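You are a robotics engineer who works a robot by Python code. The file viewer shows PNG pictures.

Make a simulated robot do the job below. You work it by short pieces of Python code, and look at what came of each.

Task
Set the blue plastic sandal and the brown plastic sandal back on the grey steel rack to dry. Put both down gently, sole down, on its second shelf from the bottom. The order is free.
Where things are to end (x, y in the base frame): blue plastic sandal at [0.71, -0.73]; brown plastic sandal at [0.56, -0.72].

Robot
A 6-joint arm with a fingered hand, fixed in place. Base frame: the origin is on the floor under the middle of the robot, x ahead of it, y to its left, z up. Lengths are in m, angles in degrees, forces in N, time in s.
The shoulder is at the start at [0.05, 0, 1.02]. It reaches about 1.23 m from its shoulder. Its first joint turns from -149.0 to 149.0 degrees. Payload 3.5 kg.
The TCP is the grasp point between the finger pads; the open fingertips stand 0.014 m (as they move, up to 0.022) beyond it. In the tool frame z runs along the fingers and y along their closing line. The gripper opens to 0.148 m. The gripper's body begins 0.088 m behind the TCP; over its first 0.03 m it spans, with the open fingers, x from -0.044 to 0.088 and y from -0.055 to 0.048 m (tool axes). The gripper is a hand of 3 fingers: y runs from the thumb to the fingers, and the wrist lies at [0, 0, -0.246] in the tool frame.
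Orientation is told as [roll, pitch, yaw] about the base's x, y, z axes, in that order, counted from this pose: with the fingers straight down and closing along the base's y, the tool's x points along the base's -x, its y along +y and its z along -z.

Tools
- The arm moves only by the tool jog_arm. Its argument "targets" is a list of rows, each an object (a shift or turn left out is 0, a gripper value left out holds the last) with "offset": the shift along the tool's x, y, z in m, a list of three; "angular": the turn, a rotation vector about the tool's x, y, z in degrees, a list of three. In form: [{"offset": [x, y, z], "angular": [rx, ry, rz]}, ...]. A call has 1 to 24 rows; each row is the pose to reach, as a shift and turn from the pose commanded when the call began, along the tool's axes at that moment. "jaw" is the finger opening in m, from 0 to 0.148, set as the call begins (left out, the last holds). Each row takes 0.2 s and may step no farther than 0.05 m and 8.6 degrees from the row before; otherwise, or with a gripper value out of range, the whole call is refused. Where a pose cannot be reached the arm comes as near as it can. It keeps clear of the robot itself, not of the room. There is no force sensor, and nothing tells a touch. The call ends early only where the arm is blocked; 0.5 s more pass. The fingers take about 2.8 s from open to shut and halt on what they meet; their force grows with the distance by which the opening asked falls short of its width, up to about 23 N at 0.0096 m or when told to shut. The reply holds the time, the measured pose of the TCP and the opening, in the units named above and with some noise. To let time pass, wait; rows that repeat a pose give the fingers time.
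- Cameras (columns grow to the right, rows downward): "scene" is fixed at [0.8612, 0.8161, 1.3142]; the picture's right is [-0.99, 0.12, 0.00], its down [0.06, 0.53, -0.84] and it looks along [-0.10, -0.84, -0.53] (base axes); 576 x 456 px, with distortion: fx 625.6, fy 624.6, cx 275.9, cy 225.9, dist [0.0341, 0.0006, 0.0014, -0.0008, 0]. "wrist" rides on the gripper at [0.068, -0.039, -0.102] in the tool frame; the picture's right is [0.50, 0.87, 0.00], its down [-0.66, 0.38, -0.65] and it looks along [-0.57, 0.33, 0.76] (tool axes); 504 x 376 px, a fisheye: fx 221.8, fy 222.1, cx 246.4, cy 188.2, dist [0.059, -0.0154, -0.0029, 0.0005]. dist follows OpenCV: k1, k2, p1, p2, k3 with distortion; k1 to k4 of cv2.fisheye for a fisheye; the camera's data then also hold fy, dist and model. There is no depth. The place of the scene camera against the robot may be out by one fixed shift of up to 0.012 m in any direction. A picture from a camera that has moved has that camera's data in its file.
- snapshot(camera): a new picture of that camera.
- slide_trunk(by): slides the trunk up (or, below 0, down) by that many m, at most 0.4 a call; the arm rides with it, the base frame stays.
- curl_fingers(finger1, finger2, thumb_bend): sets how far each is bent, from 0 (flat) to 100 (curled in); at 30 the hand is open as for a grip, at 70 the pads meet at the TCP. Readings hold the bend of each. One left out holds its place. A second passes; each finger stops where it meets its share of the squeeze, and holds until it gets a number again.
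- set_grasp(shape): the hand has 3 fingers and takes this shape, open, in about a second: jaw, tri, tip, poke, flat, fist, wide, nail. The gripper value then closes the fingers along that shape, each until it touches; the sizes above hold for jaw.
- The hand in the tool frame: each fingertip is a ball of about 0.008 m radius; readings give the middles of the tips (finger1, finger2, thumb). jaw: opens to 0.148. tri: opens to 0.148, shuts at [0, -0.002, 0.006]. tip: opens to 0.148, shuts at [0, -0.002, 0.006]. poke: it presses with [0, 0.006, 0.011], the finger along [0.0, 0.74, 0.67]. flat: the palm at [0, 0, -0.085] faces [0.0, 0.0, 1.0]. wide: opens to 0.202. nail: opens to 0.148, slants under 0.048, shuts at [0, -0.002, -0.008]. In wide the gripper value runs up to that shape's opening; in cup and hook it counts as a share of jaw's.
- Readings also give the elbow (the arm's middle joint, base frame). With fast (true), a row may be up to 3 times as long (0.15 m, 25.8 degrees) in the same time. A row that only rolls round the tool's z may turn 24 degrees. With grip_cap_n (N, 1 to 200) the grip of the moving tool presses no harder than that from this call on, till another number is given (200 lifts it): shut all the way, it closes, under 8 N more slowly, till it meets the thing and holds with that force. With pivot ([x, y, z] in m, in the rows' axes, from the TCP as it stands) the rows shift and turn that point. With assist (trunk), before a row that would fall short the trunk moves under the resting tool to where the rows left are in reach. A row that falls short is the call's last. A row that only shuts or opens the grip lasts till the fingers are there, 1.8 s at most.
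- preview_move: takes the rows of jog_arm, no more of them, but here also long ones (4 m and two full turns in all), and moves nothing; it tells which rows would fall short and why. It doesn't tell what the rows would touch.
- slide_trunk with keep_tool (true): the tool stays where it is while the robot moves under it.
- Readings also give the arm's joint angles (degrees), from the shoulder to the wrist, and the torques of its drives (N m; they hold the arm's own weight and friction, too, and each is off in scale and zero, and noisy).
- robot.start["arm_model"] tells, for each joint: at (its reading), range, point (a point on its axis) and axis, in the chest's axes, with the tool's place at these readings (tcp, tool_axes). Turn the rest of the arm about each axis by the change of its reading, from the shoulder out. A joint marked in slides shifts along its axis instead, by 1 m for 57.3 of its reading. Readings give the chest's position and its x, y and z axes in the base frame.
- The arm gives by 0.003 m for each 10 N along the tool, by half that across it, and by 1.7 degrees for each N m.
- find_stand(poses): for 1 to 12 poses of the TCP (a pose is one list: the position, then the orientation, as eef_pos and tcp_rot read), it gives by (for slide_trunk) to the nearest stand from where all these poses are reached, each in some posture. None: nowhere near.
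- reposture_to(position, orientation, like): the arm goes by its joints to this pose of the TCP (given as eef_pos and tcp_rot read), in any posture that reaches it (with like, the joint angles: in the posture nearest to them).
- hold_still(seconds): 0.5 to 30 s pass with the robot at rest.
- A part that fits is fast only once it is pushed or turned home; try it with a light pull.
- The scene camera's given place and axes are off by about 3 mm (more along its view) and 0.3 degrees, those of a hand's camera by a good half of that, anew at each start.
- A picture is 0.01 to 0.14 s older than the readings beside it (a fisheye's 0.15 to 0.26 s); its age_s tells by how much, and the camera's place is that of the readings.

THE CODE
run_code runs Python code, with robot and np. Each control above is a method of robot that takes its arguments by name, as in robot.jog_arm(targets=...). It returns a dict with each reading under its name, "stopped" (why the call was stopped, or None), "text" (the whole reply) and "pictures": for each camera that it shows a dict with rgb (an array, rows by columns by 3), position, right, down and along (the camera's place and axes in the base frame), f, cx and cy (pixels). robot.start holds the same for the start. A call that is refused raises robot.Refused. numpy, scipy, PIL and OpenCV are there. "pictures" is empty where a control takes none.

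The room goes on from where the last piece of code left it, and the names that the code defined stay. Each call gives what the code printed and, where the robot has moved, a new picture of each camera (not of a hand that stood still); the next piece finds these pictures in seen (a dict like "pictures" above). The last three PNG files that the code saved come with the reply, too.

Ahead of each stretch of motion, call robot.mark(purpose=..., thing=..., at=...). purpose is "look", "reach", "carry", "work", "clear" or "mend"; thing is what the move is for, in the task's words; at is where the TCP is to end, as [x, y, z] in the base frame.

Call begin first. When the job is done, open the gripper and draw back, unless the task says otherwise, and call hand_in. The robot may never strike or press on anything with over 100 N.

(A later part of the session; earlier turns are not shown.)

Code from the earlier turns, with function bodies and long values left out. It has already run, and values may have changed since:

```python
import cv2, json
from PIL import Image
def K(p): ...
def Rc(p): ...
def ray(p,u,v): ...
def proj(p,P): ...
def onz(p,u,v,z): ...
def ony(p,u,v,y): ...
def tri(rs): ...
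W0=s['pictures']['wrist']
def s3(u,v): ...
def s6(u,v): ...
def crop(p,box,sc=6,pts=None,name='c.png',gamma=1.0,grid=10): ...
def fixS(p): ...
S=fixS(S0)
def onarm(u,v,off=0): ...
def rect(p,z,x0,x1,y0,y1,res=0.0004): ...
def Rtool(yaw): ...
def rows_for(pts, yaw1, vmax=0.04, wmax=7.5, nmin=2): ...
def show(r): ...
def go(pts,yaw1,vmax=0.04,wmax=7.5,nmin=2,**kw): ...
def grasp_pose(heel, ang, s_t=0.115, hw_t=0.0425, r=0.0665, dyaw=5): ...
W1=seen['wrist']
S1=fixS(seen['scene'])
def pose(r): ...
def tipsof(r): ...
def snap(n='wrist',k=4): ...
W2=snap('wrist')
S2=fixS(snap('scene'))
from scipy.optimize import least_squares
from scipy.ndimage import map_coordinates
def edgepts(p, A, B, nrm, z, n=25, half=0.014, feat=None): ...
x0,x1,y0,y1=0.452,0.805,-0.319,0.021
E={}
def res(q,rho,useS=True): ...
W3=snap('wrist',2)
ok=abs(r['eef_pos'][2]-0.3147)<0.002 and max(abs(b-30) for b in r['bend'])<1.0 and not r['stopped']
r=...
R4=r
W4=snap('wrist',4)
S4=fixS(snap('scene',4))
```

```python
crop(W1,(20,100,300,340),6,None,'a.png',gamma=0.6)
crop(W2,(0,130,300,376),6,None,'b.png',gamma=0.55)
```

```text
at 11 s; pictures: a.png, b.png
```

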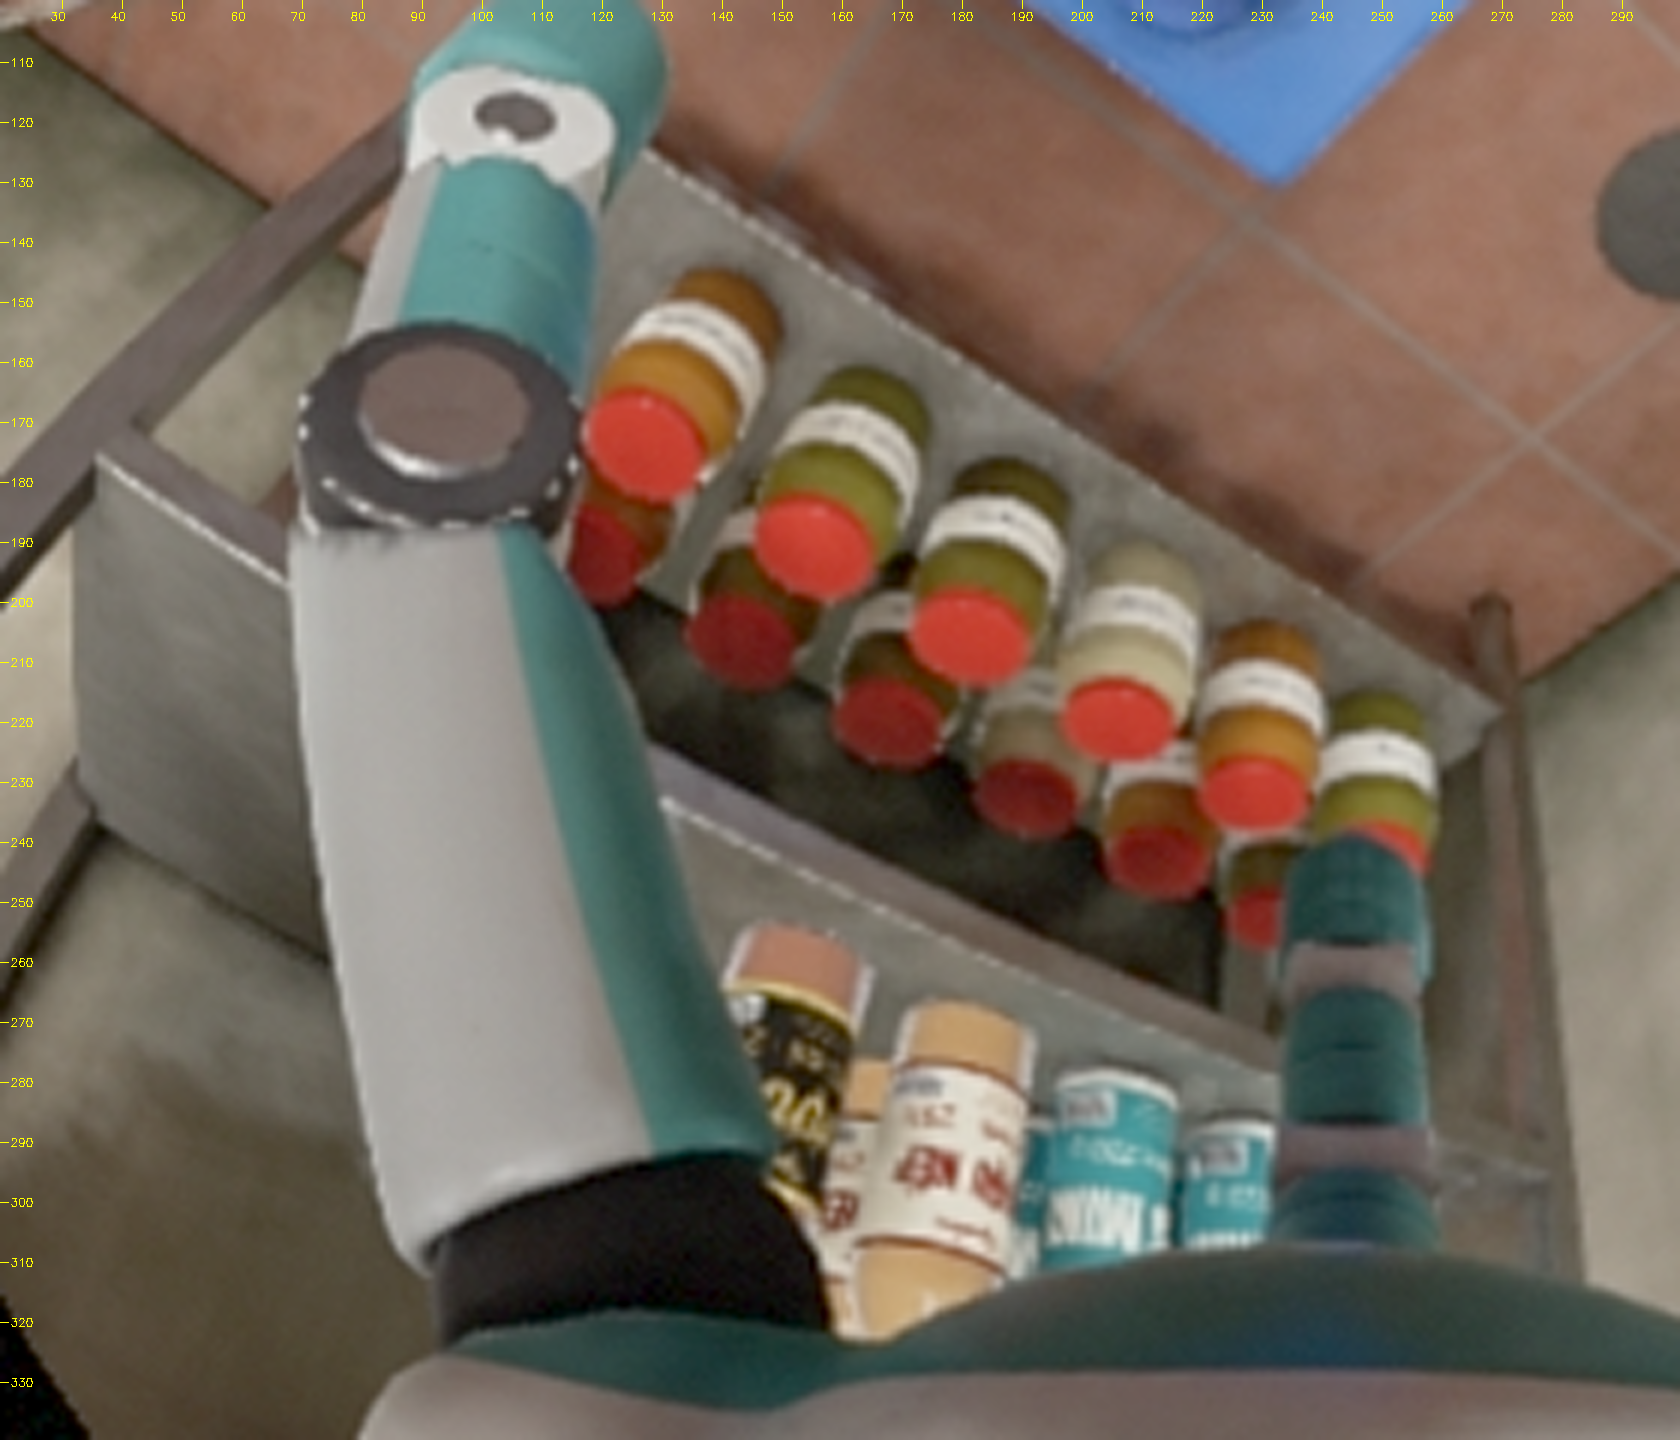

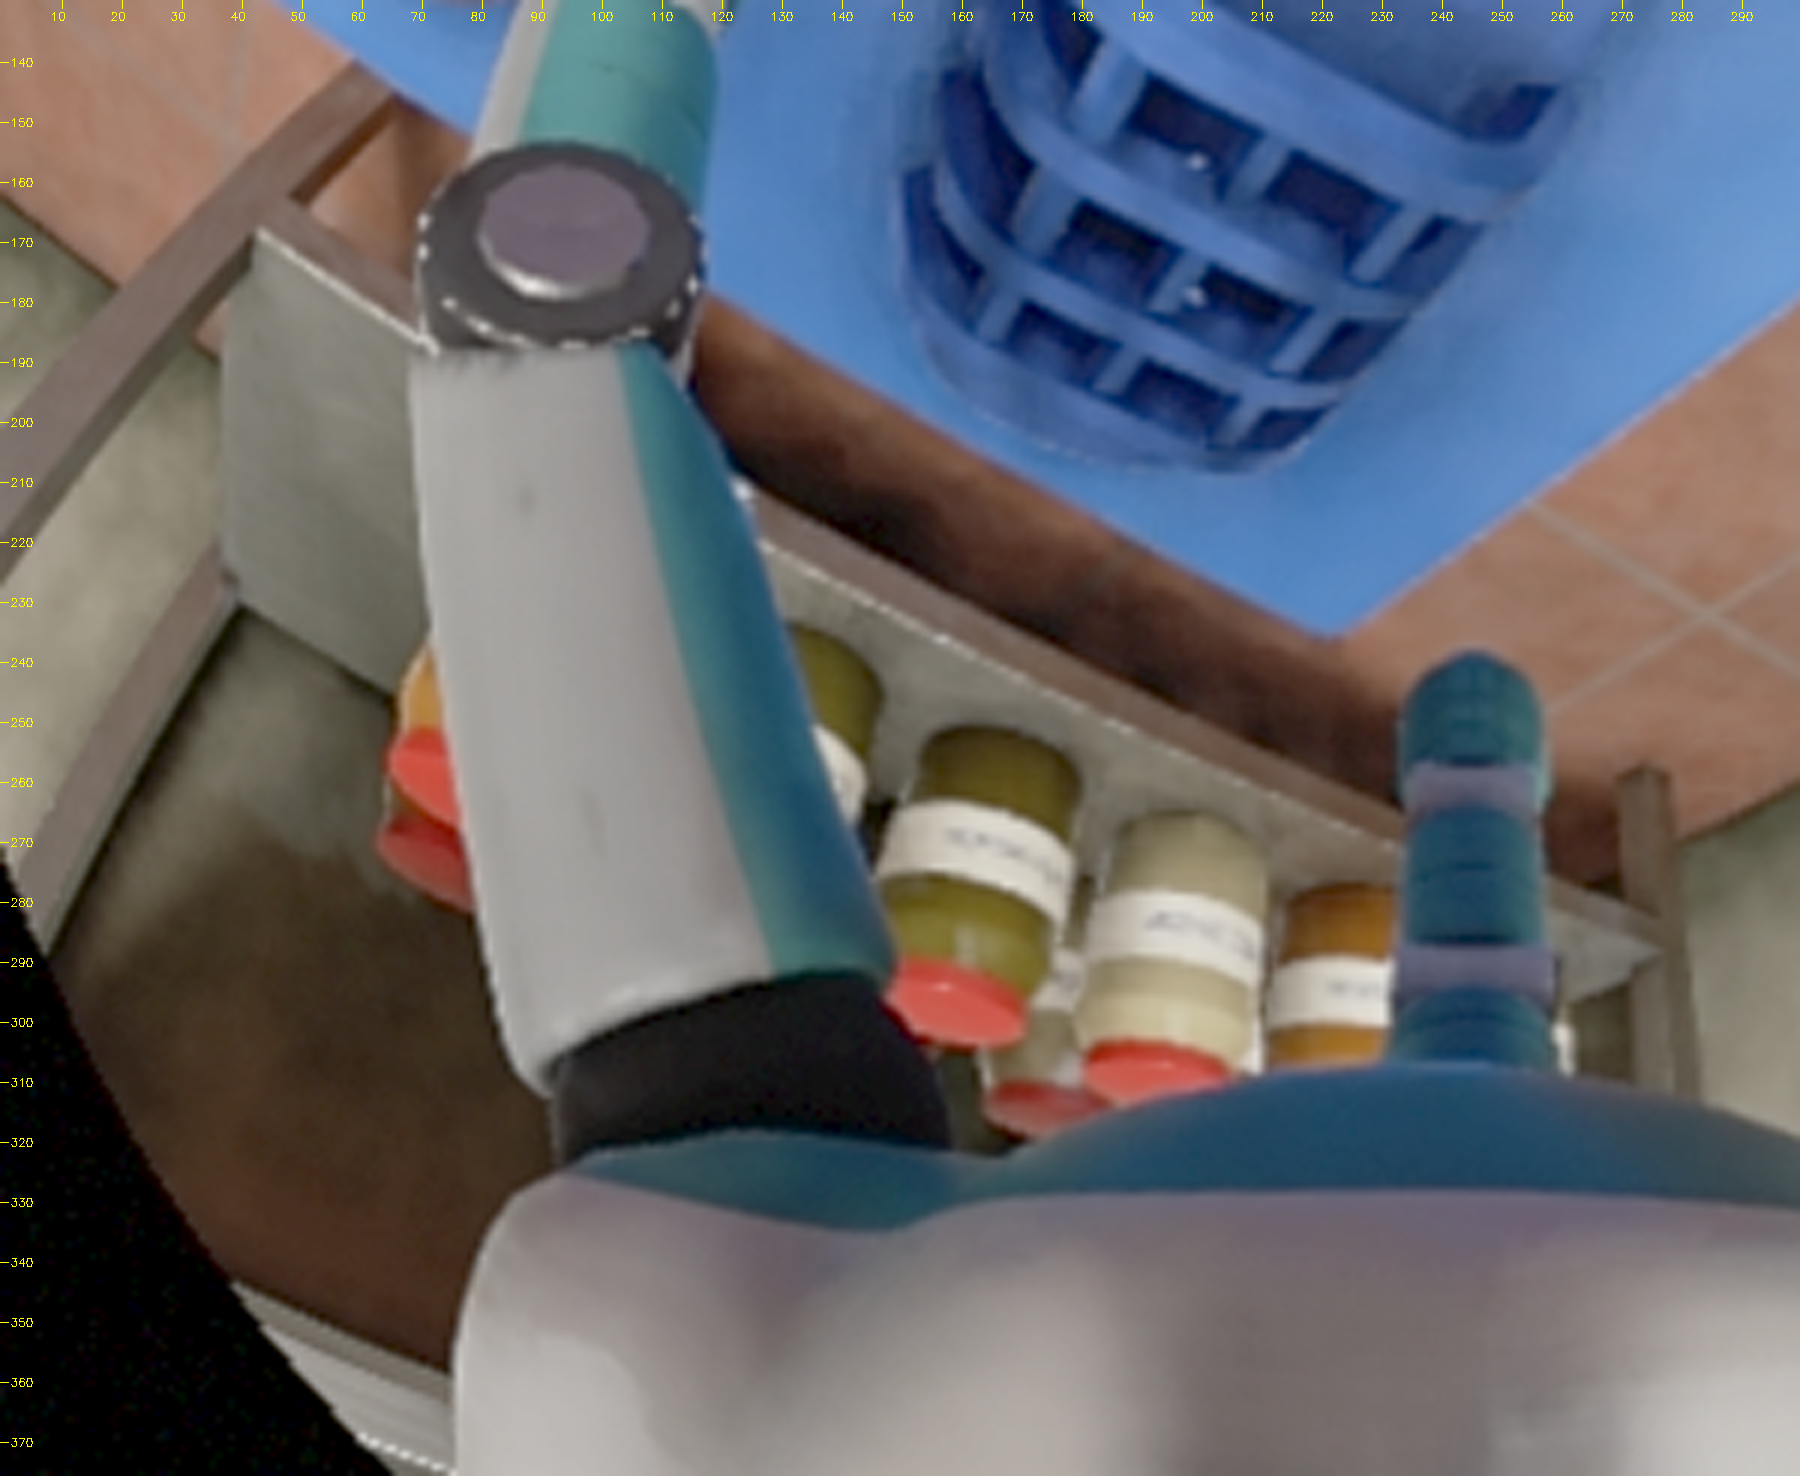

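```python
def lineyz(obs):
    A=[];b=[]
    for p,uv in obs:
        o,d=ray(p,*uv); n=np.array([-d[2],d[1]]); n/=np.linalg.norm(n); A.append(n); b.append(n@o[1:])
    A=np.array(A);b=np.array(b); X=np.linalg.lstsq(A,b,rcond=None)[0]; return X,(A@X-b)
def c6(x0,y0): return lambda u,v:(x0+(u+.5)/6-.5,y0+(v+.5)/6-.5)
a1=c6(20,100);a2=c6(0,130)
print('shelf1',lineyz([(W1,a1(670,170)),(W1,a1(860,294)),(W1,a1(1000,387)),(W2,a2(262,234)),(W2,a2(400,330)),(W2,a2(943,639)),(W2,a2(1120,726))]))
print('shelf2',lineyz([(W1,a1(103,460)),(W1,a1(270,574)),(W1,a1(670,803)),(W1,a1(880,908)),(W2,a2(365,1438)),(W2,a2(440,1467))]))
print('shelf1 corner',tri([ray(W2,*a2(258,231)),ray(S,369,288)]))
print('shelf2 corner',tri([ray(W1,*a1(98,457)),ray(S1,381.5,168)]))
for y in (-0.615,-0.62,-0.625):
    print(y,ony(W1,*a1(98,457),y),ony(W2,*a2(258,231),y),ony(W2,*a2(365,1438),y),ony(S1,381.5,168,y),ony(S1,330,170.7,y),ony(S,369,288,y),ony(S,396,22,y))
robot.mark(purpose='carry',thing='blue plastic sandal',at=[0.718,-0.718,0.568])
r=robot.slide_trunk(by=0.04); show(r)
W5=snap('wrist',2)
crop(W5,(50,0,440,310),3,tipsof(r),'a.png',gamma=0.55,grid=20)
crop(fixS(snap('scene',2)),(255,300,365,425),10,tipsof(r),'c.png',gamma=0.7)
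```

```text
shelf1 (array([-0.6197,  0.1446]), array([ 0.0008, -0.0006, -0.0002, -0.0005,  0.0005, -0.0002,  0.0002]))
shelf2 (array([-0.6189,  0.5463]), array([ 0.0001,  0.0006, -0.0004, -0.0002, -0.0001,  0.0001]))
shelf1 corner (array([ 0.4108, -0.6297,  0.1375]), [0.0004, 0.0004])
shelf2 corner (array([ 0.4145, -0.6162,  0.5491]), [0.0008, 0.0008])
-0.615 [ 0.4155 -0.615   0.5491] [ 0.4168 -0.615   0.1471] [ 0.6611 -0.615   0.546 ] [ 0.4145 -0.615   0.5504] [ 0.5527 -0.615   0.5509] [ 0.4157 -0.615   0.1497] [ 0.4156 -0.615   0.9283]
-0.62 [ 0.4133 -0.62    0.546 ] [ 0.4147 -0.62    0.1437] [ 0.6613 -0.62    0.5464] [ 0.4129 -0.62    0.5478] [ 0.5516 -0.62    0.5483] [ 0.4142 -0.62    0.1456] [ 0.4141 -0.62    0.927 ]
-0.625 [ 0.4111 -0.625   0.5429] [ 0.4125 -0.625   0.1403] [ 0.6614 -0.625   0.5467] [ 0.4113 -0.625   0.5452] [ 0.5505 -0.625   0.5457] [ 0.4126 -0.625   0.1416] [ 0.4125 -0.625   0.9257]
t 12.5
stopped None
eef_pos [0.6973, -0.1443, 0.3544]
tcp_rot [0.1, 0.2, -77.7]
gripper_width 0.1018
bend [47.0, 40.0, 41.0]
fingertips [[0.0417, 0.0256, 0.0074], [-0.0546, 0.0338, 0.0077], [0.0002, -0.0659, 0.0062]]
joint angles [12.7, 0.0, 6.5, 6.3, 0.2, -89.9, -24.9]
joint torques [0.43, -0.04, 0.23, -0.19, -0.03, -0.01, 0.0]
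chest position [-0.0016, 0.0002, 0.6009]
at 12 s; pictures: scene, wrist, a.png, c.png
```

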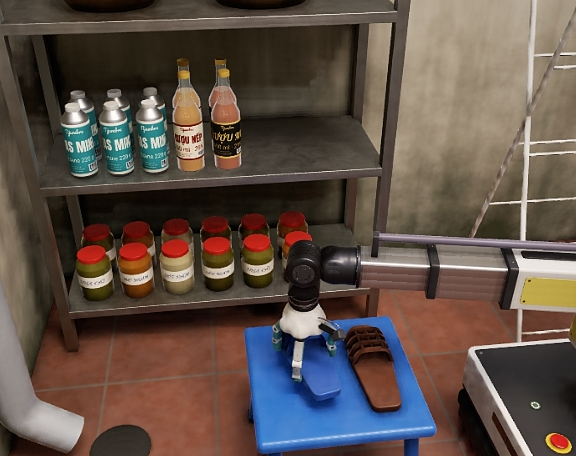

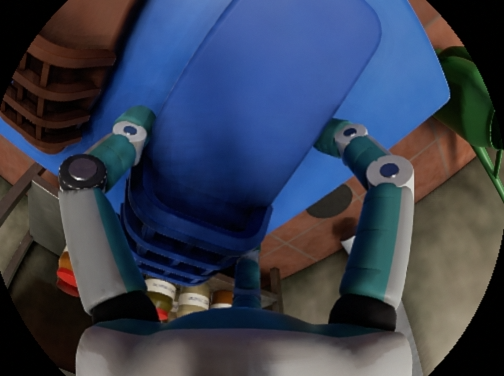

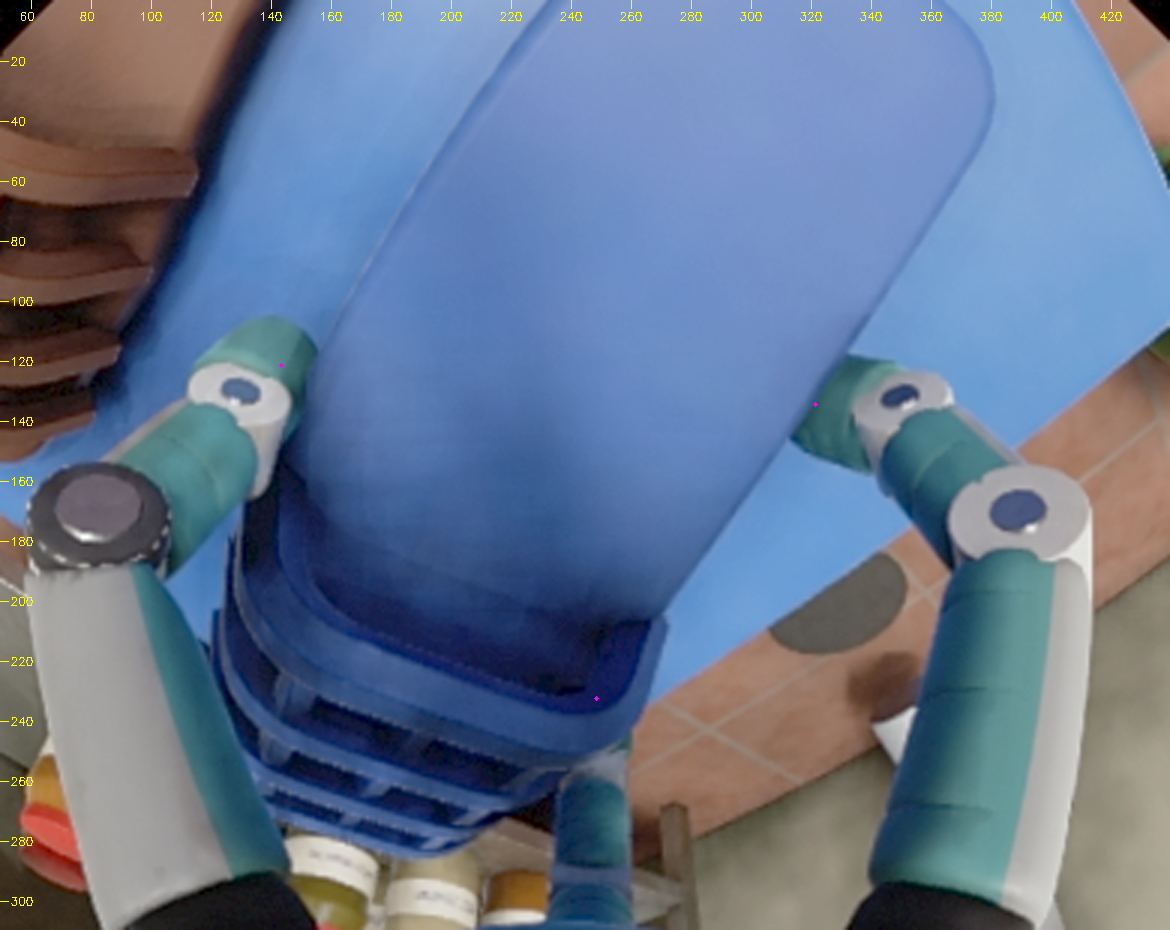

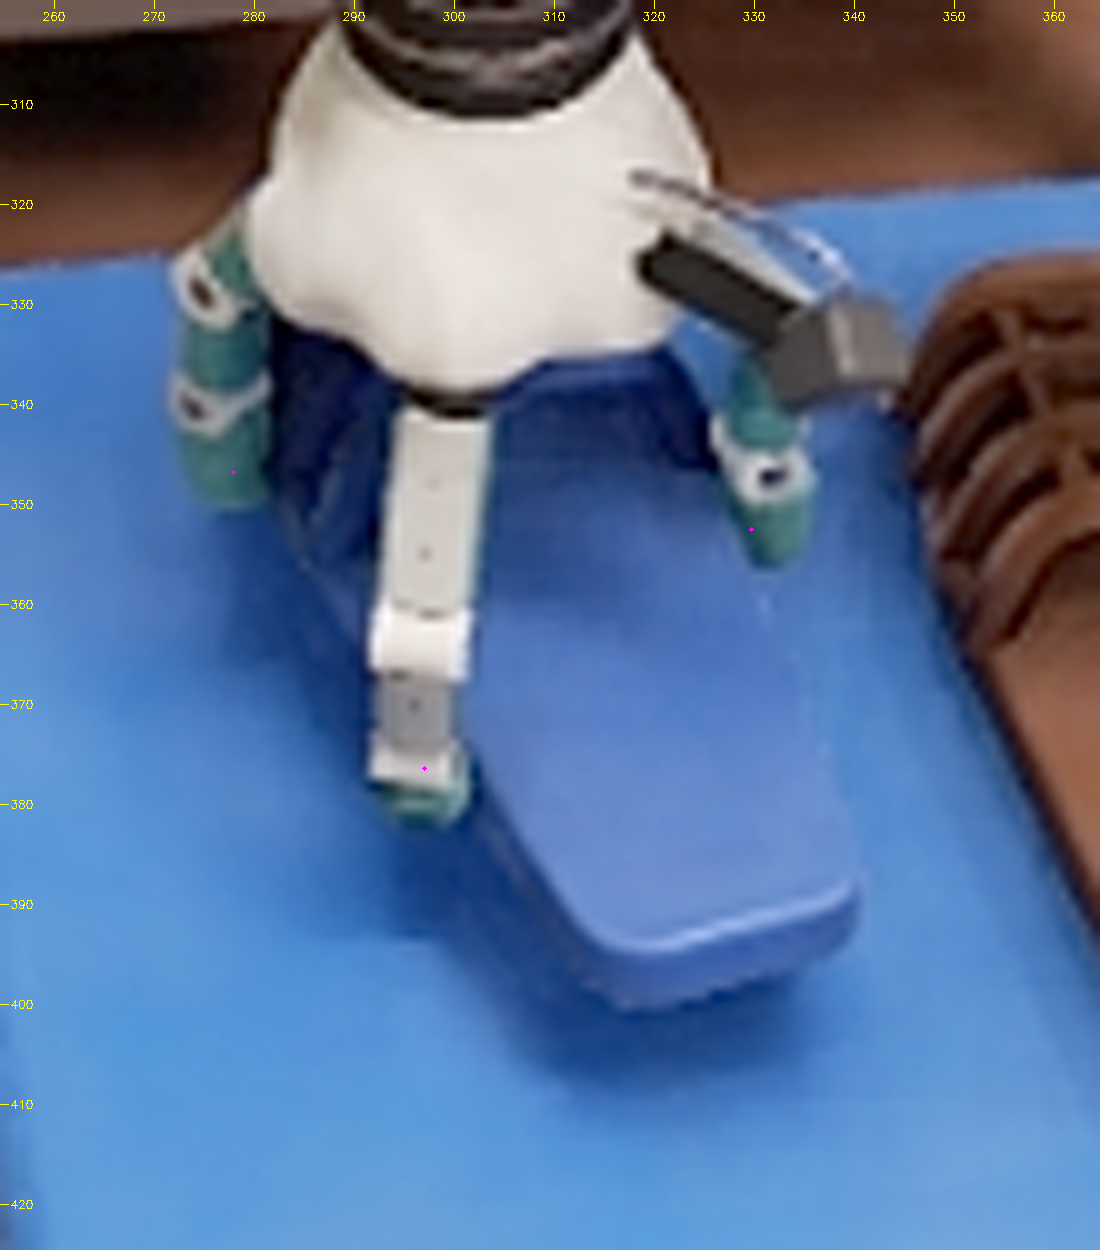

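```python
q=robot.snapshot(camera='wrist'); show(q); print(q['text'][:600])
W6=snap('wrist',4); S6=fixS(snap('scene',4))
print(np.abs(W6['rgb'].astype(int)-W5['rgb']).mean(), W6['position'])
def rect(p,z,x0,x1,y0,y1,res=0.0004,g=0.8):
    xs=np.arange(x1,x0,-res); ys=np.arange(y0,y1,res)
    X,Y=np.meshgrid(xs,ys); uv=proj(p,np.c_[X.ravel(),Y.ravel(),np.full(X.size,z)]).astype(np.float32)
    im=cv2.remap(p['rgb'],uv[:,0].reshape(X.shape),uv[:,1].reshape(X.shape),cv2.INTER_CUBIC)
    im=(255*(im/255.)**g).astype(np.uint8).copy()
    for x in np.arange(np.ceil(x0/0.02)*0.02,x1,0.02):
        u=int((x1-x)/res); cv2.putText(im,'%.2f'%x,(u-14,12),0,0.38,(255,255,0),1)
        for y in np.arange(np.ceil(y0/0.02)*0.02,y1,0.02):
            v=int((y-y0)/res); cv2.circle(im,(u,v),1,(255,255,0),-1)
    for y in np.arange(np.ceil(y0/0.02)*0.02,y1,0.02):
        cv2.putText(im,'%.2f'%y,(0,int((y-y0)/res)+4),0,0.38,(255,255,0),1)
    return im
dz=W6['position'][2]-W3['position'][2]; print(dz)
Image.fromarray(np.hstack([rect(W3,0.312,0.60,0.78,-0.30,0.0,0.0003,0.55),rect(W6,0.312+dz,0.60,0.78,-0.30,0.0,0.0003,0.55),rect(S6,0.312+dz,0.60,0.78,-0.30,0.0,0.0003,0.6)])).save('b.png')
```

```text
t None
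stopped None
eef_pos None
tcp_rot None
gripper_width None
bend None
fingertips None
joint angles None
joint torques None
chest position None
taken
0.5293802065743555 [ 0.6448 -0.0861  0.4581]
0.0408
at 12 s; pictures: b.png
```

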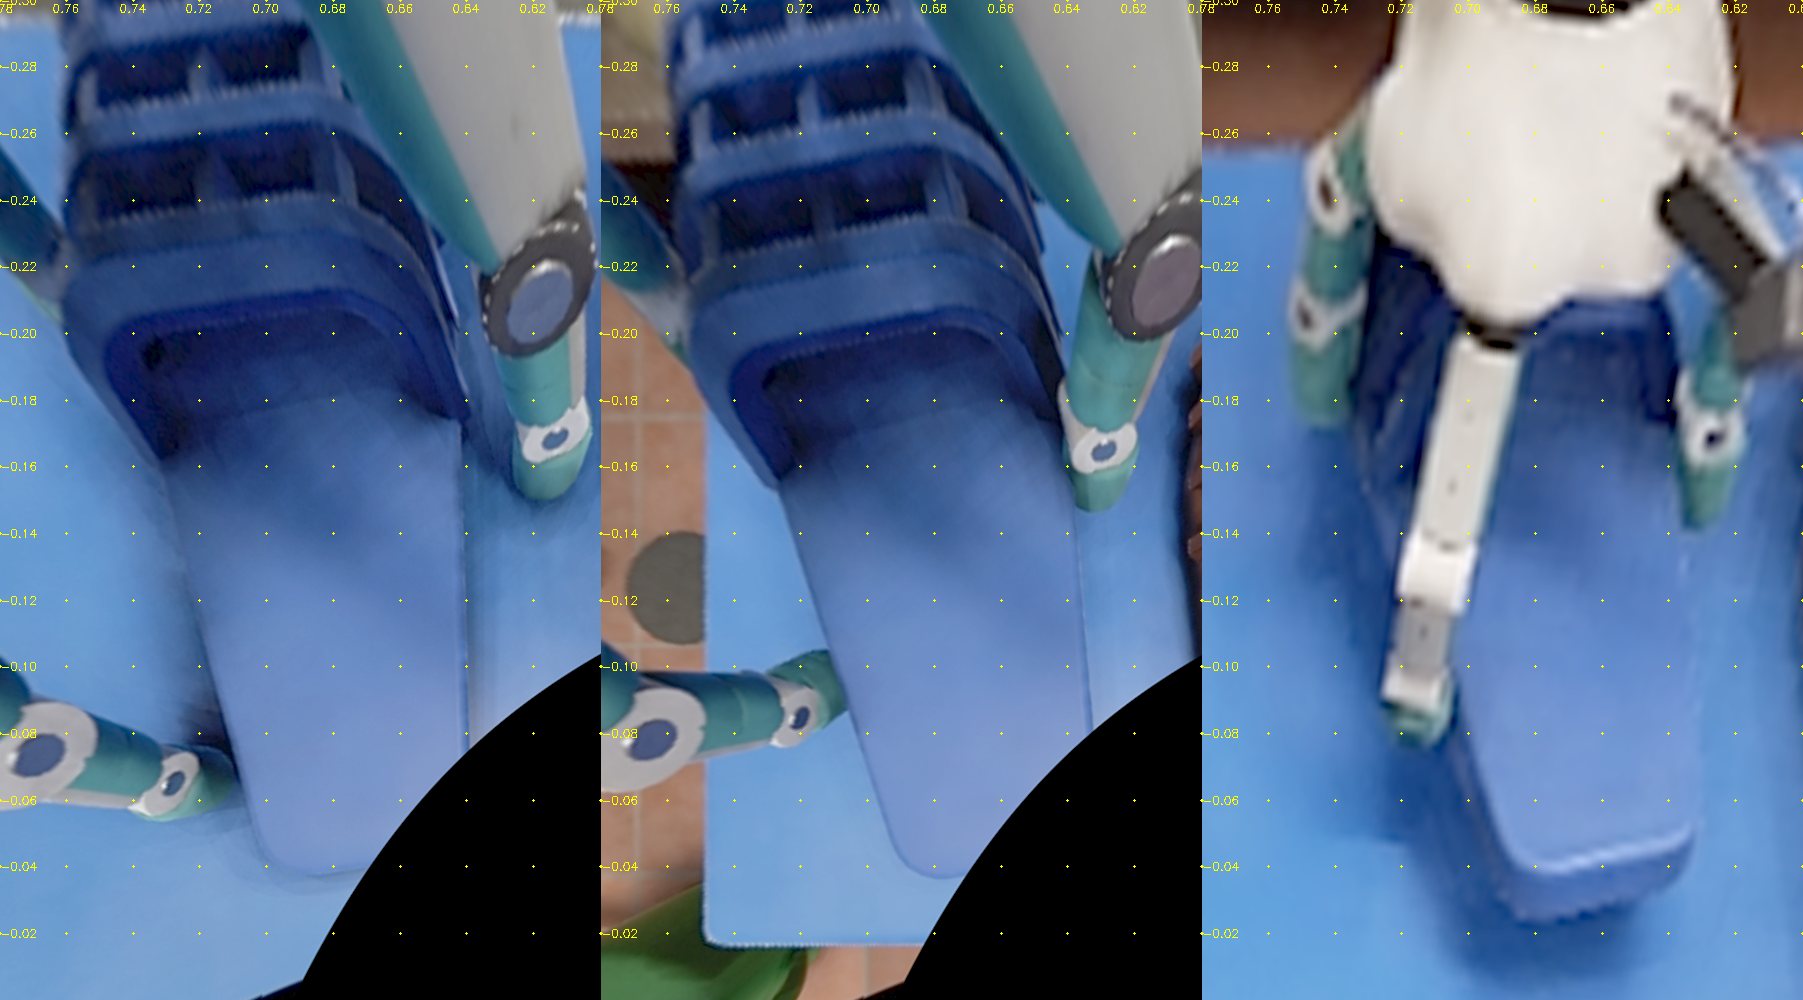

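```python
crop(S2,(270,195,470,300),8,[np.array([0.6974,-0.1452,0.404+0.246])],'a.png',gamma=0.6)
a=np.radians(-12.7); ax=np.array([np.cos(a),np.sin(a),0]); nrm=np.array([-np.sin(a),np.cos(a),0]); Wp=np.array([0.6974,-0.1452,0.6497])
pts=[Wp-ax*d+np.array([0,0,h]) for d in (0.12,0.14,0.2) for h in (0.03,0.07,0.08,0.09)]
crop(S2,(350,195,450,290),12,pts,'b.png',gamma=0.6)
# bottle model overlay
def cyl(c,r,z): t=np.linspace(0,2*np.pi,24); return np.c_[c[0]+r*np.cos(t),c[1]+r*np.sin(t),np.full(24,z)]
print('bottle base', onz(W1,*a1(800,925),0.547), onz(S,*s3(683,506),0.547), onz(S,*s3(724,492),0.547), onz(S,*s3(643,494),0.547))
for uv in [(224,72),(220,61)]:
    print([ony(S,*uv,y) for y in (-0.70,-0.78,-0.80)])
crop(S,(160,50,260,180),9,np.vstack([cyl((0.817,-0.70),0.035,0.547),cyl((0.817,-0.70),0.035,0.70)]),'c.png',gamma=0.7)
```

```text
bottle base [ 0.8011 -0.6642  0.547 ] [ 0.8188 -0.6682  0.547 ] [ 0.7809 -0.6914  0.547 ] [ 0.8531 -0.696   0.547 ]
[array([ 0.8148, -0.7   ,  0.7979]), array([ 0.812 , -0.78  ,  0.7712]), array([ 0.8113, -0.8   ,  0.7645])]
[array([ 0.8233, -0.7   ,  0.8258]), array([ 0.821 , -0.78  ,  0.8006]), array([ 0.8204, -0.8   ,  0.7942])]
at 12 s; pictures: a.png, b.png, c.png
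```

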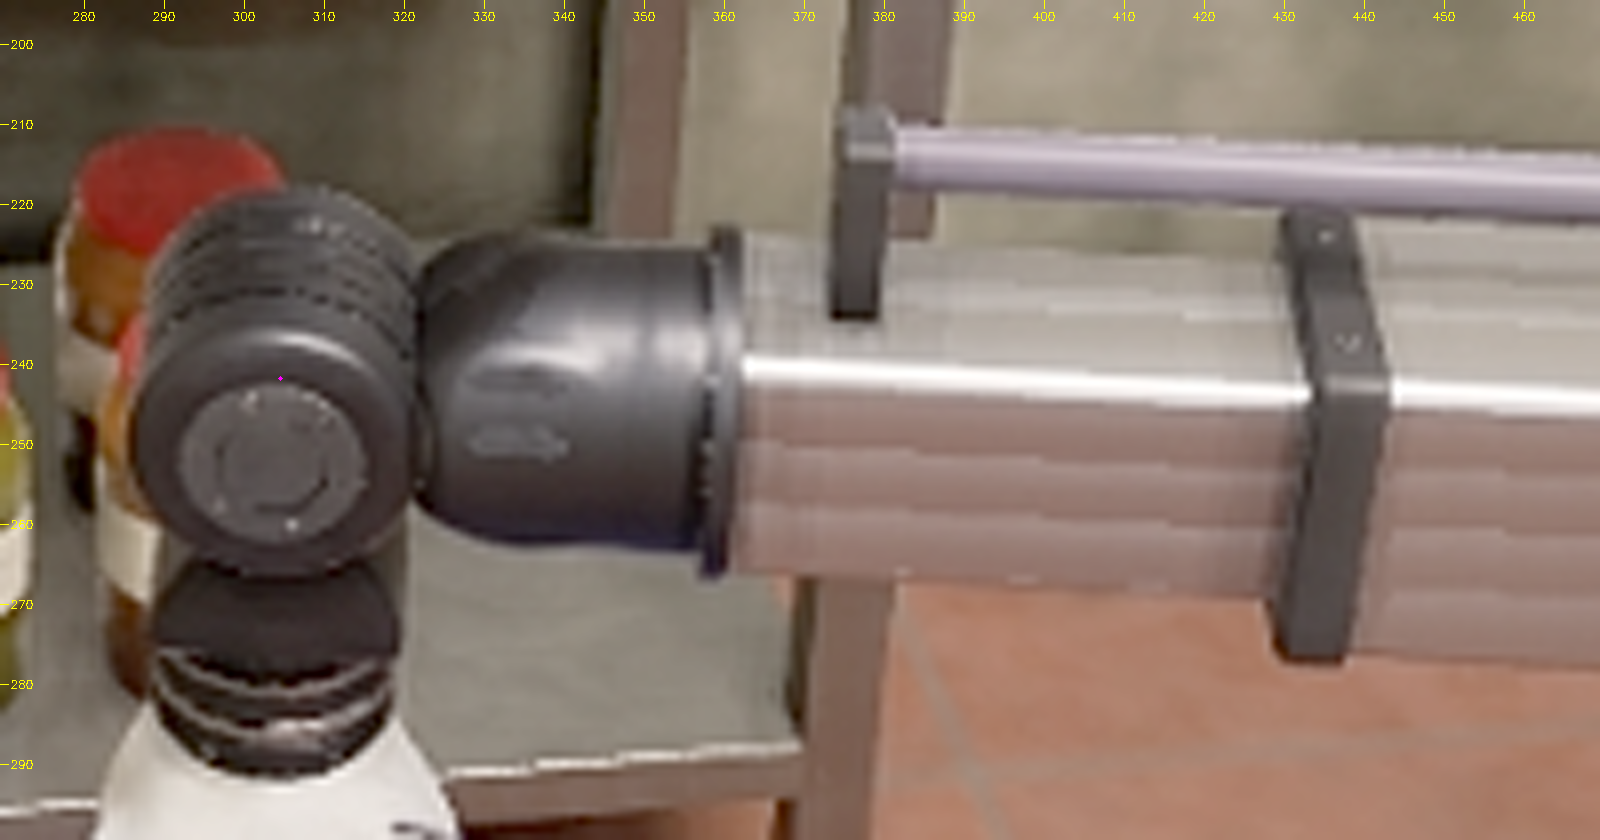

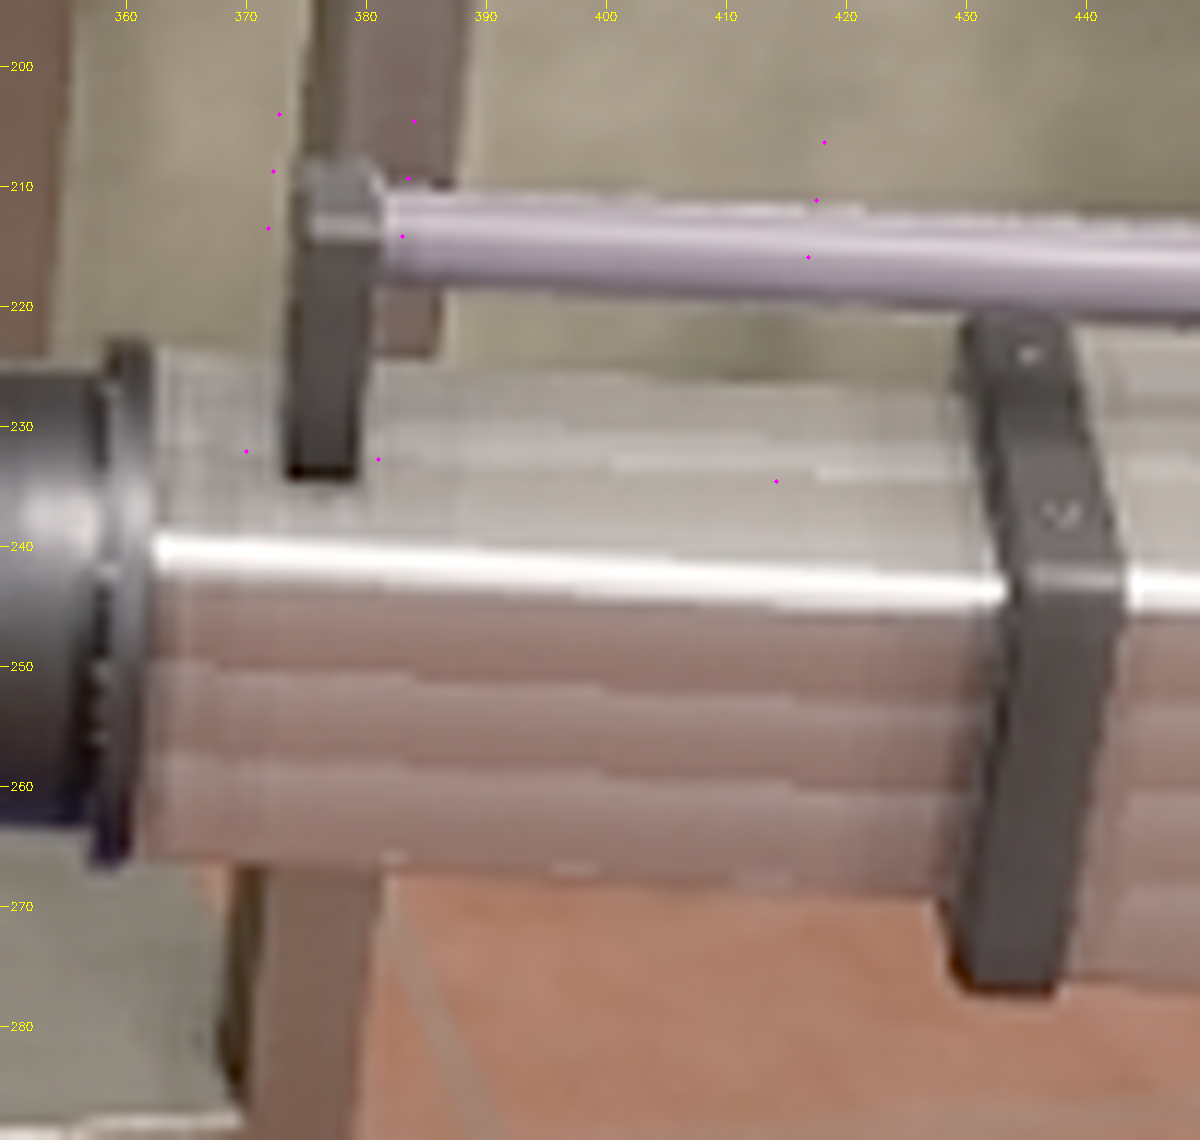

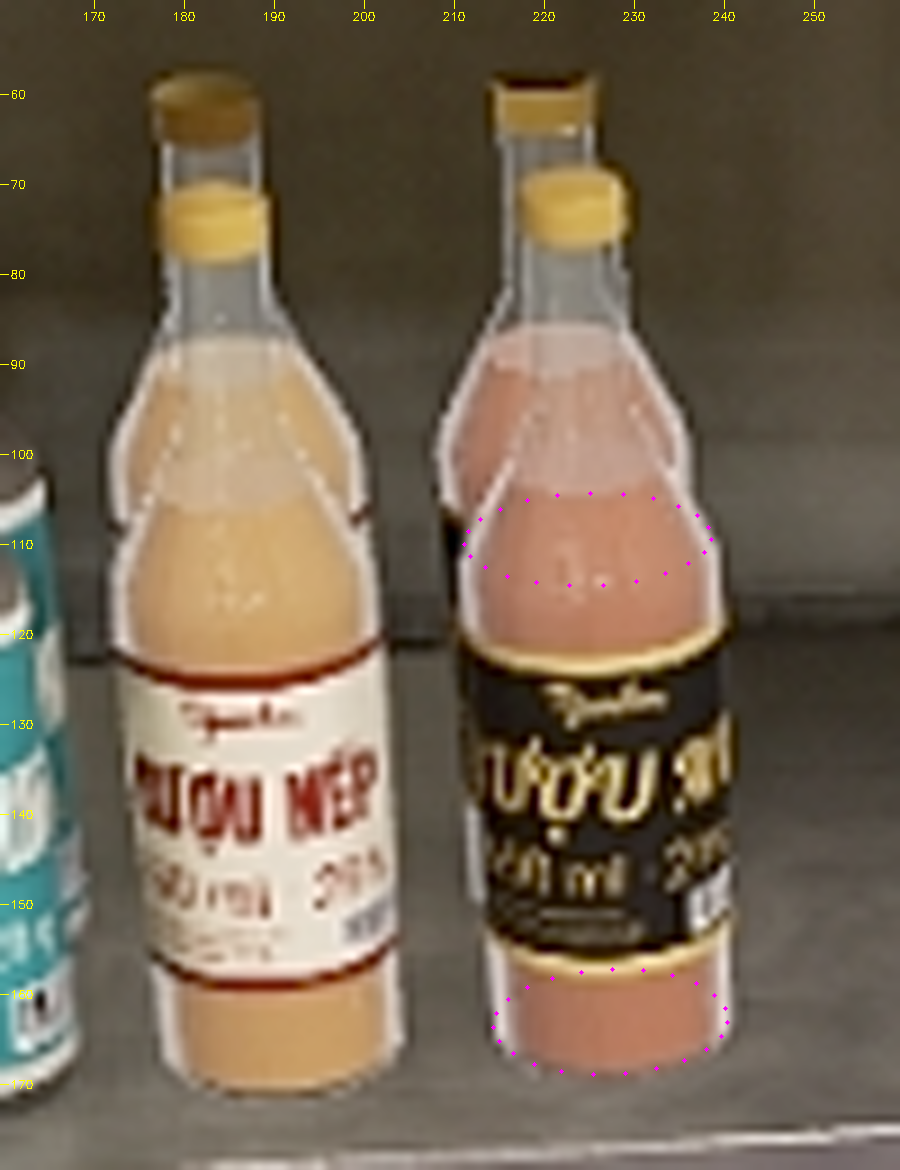

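```python
r=robot.slide_trunk(by=0.234); show(r)
W7=snap('wrist',4); S7=fixS(snap('scene',4))
dz7=W7['position'][2]-W3['position'][2]; print(dz7)
Image.fromarray(np.hstack([rect(W6,0.312+dz,0.60,0.78,-0.30,0.0,0.0003,0.55),rect(W7,0.312+dz7,0.60,0.78,-0.30,0.0,0.0003,0.55),rect(S7,0.312+dz7,0.60,0.78,-0.30,0.0,0.0003,0.6)])).save('b.png')
crop(S7,(255,190,365,320),9,tipsof(r),'c.png',gamma=0.7)
```

```text
t 15.7
stopped None
eef_pos [0.6963, -0.1441, 0.5887]
tcp_rot [0.1, 0.1, -77.7]
gripper_width 0.0
bend [70.0, 69.0, 70.0]
fingertips [[0.0059, 0.0023, 0.007], [-0.0064, 0.0038, 0.0072], [0.0, -0.0089, 0.0071]]
joint angles [12.7, 0.0, 6.5, 6.3, 0.1, -90.0, -24.9]
joint torques [0.08, -0.05, 0.05, 0.05, 0.05, 0.0, -0.01]
chest position [-0.0002, -0.001, 0.8347]
0.274
at 16 s; pictures: scene, wrist, b.png, c.png
```

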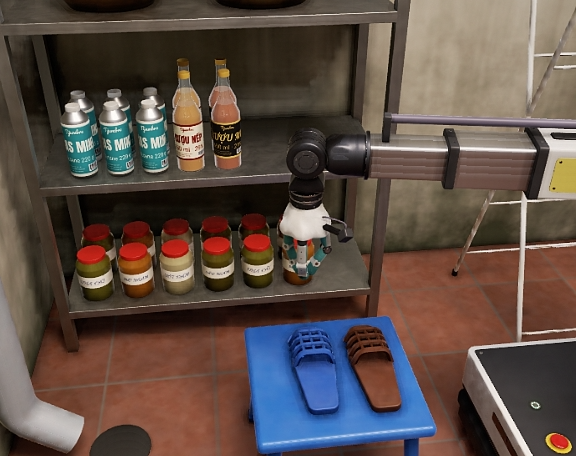

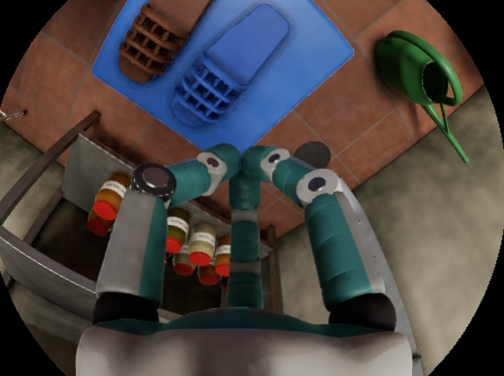

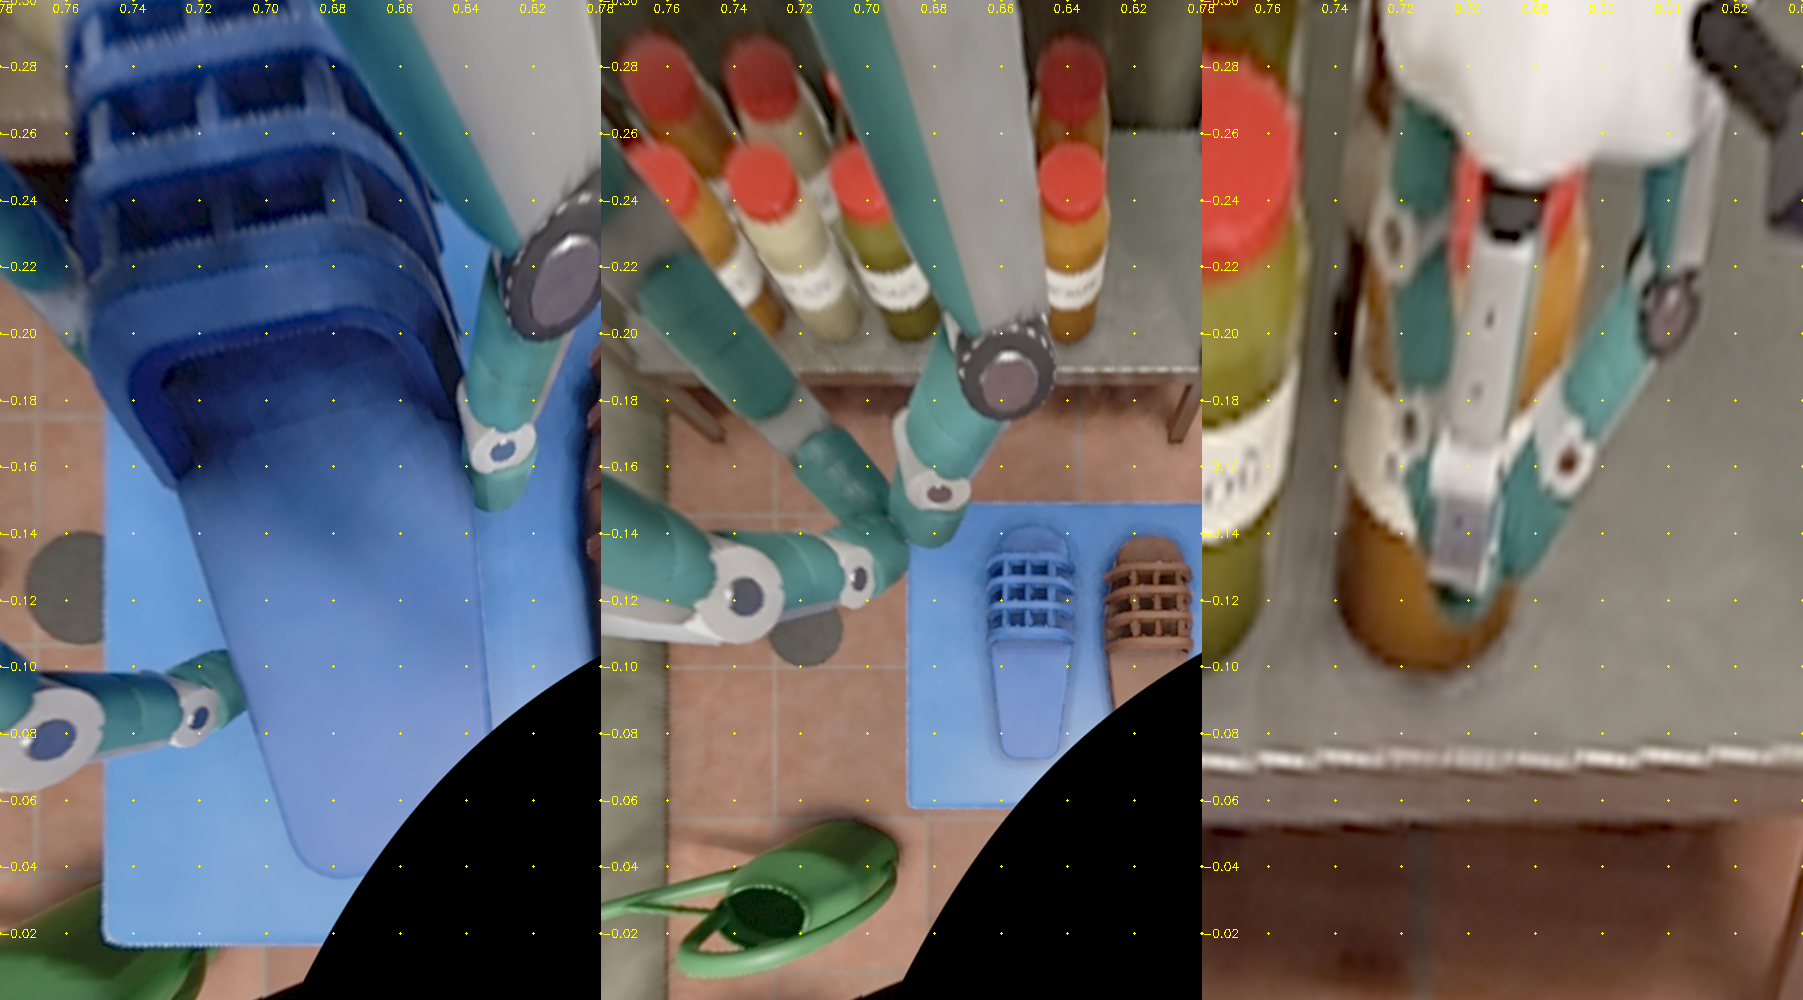

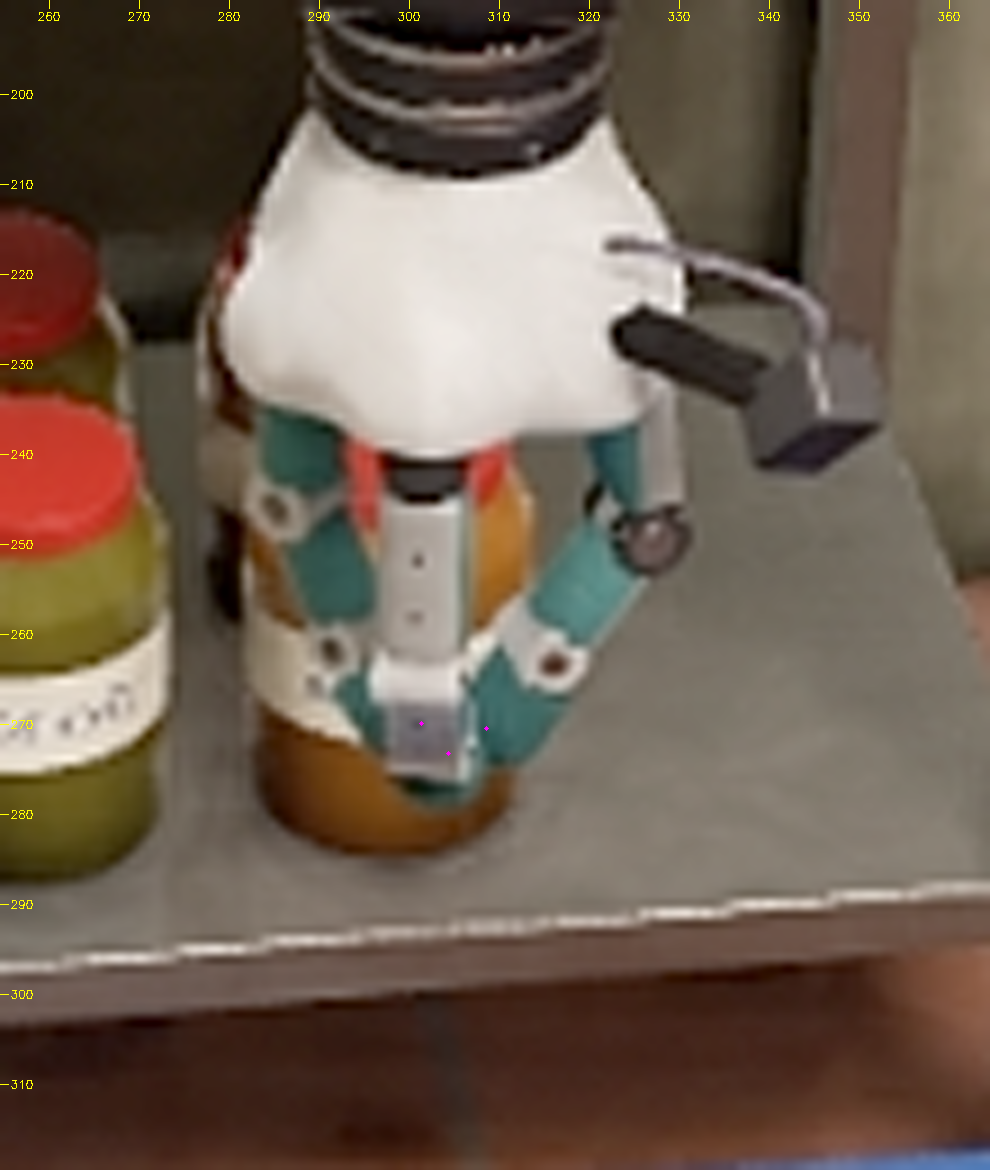

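```python
Image.fromarray(np.hstack([rect(W7,0.312,0.48,0.76,-0.32,0.0,0.00032,0.7),rect(S7,0.312,0.48,0.76,-0.32,0.0,0.00032,0.7)])).save('b.png')
x0,x1,y0,y1=0.451,0.8085,-0.325,0.023
for nm,p in dict(W3=W3,W6=W6,W7=W7).items():
    for e,(A,B,nr) in dict(xp=((x1,y0+.03),(x1,y1-.02),(1,0)),xm=((x0,y0+.03),(x0,y1-.03),(-1,0)),yp=((x0+.03,y1),(x1-.02,y1),(0,1)),ym=((x0+.03,y0),(x1-.03,y0),(0,-1))).items():
        uv=edgepts(p,A,B,nr,0.291,n=50)
        if len(uv)>2:
            P=np.array([onz(p,*q,0.291) for q in uv]); k=0 if e[0]=='x' else 1
            m=abs(P[:,k]-np.median(P[:,k]))<0.0015
            E[nm,e]=(p,uv[m]); print(nm,e,m.sum(),np.median(P[:,k]).round(4),P[m,k].std().round(4))
for rho in (0.004,0.008,0.012):
    f=least_squares(res,[x0,x1,y0,y1,0.295],args=(rho,False),loss='soft_l1',f_scale=0.5); print(rho,f.x,np.median(abs(f.fun)).round(2))
crop(W3,(0,0,150,190),7,None,'a.png',gamma=0.5)
crop(S7,(265,310,420,425),10,None,'c.png',gamma=0.6)
```

```text
W3 xp 33 0.8149 0.0004
W3 yp 7 0.0258 0.0001
W6 xp 33 0.8097 0.0003
W6 yp 12 0.0244 0.0002
W6 ym 14 -0.3288 0.0002
W7 xp 40 0.8096 0.0002
W7 xm 20 0.4522 0.0002
W7 yp 14 0.0232 0.0001
W7 ym 43 -0.3252 0.0003
0.004 [ 0.4535  0.8079 -0.3232  0.0228  0.2964] 0.33
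0.008 [ 0.4528  0.8086 -0.3238  0.0235  0.2981] 0.32
0.012 [ 0.4521  0.8092 -0.3245  0.0242  0.2997] 0.34
at 16 s; pictures: b.png, a.png, c.png
```

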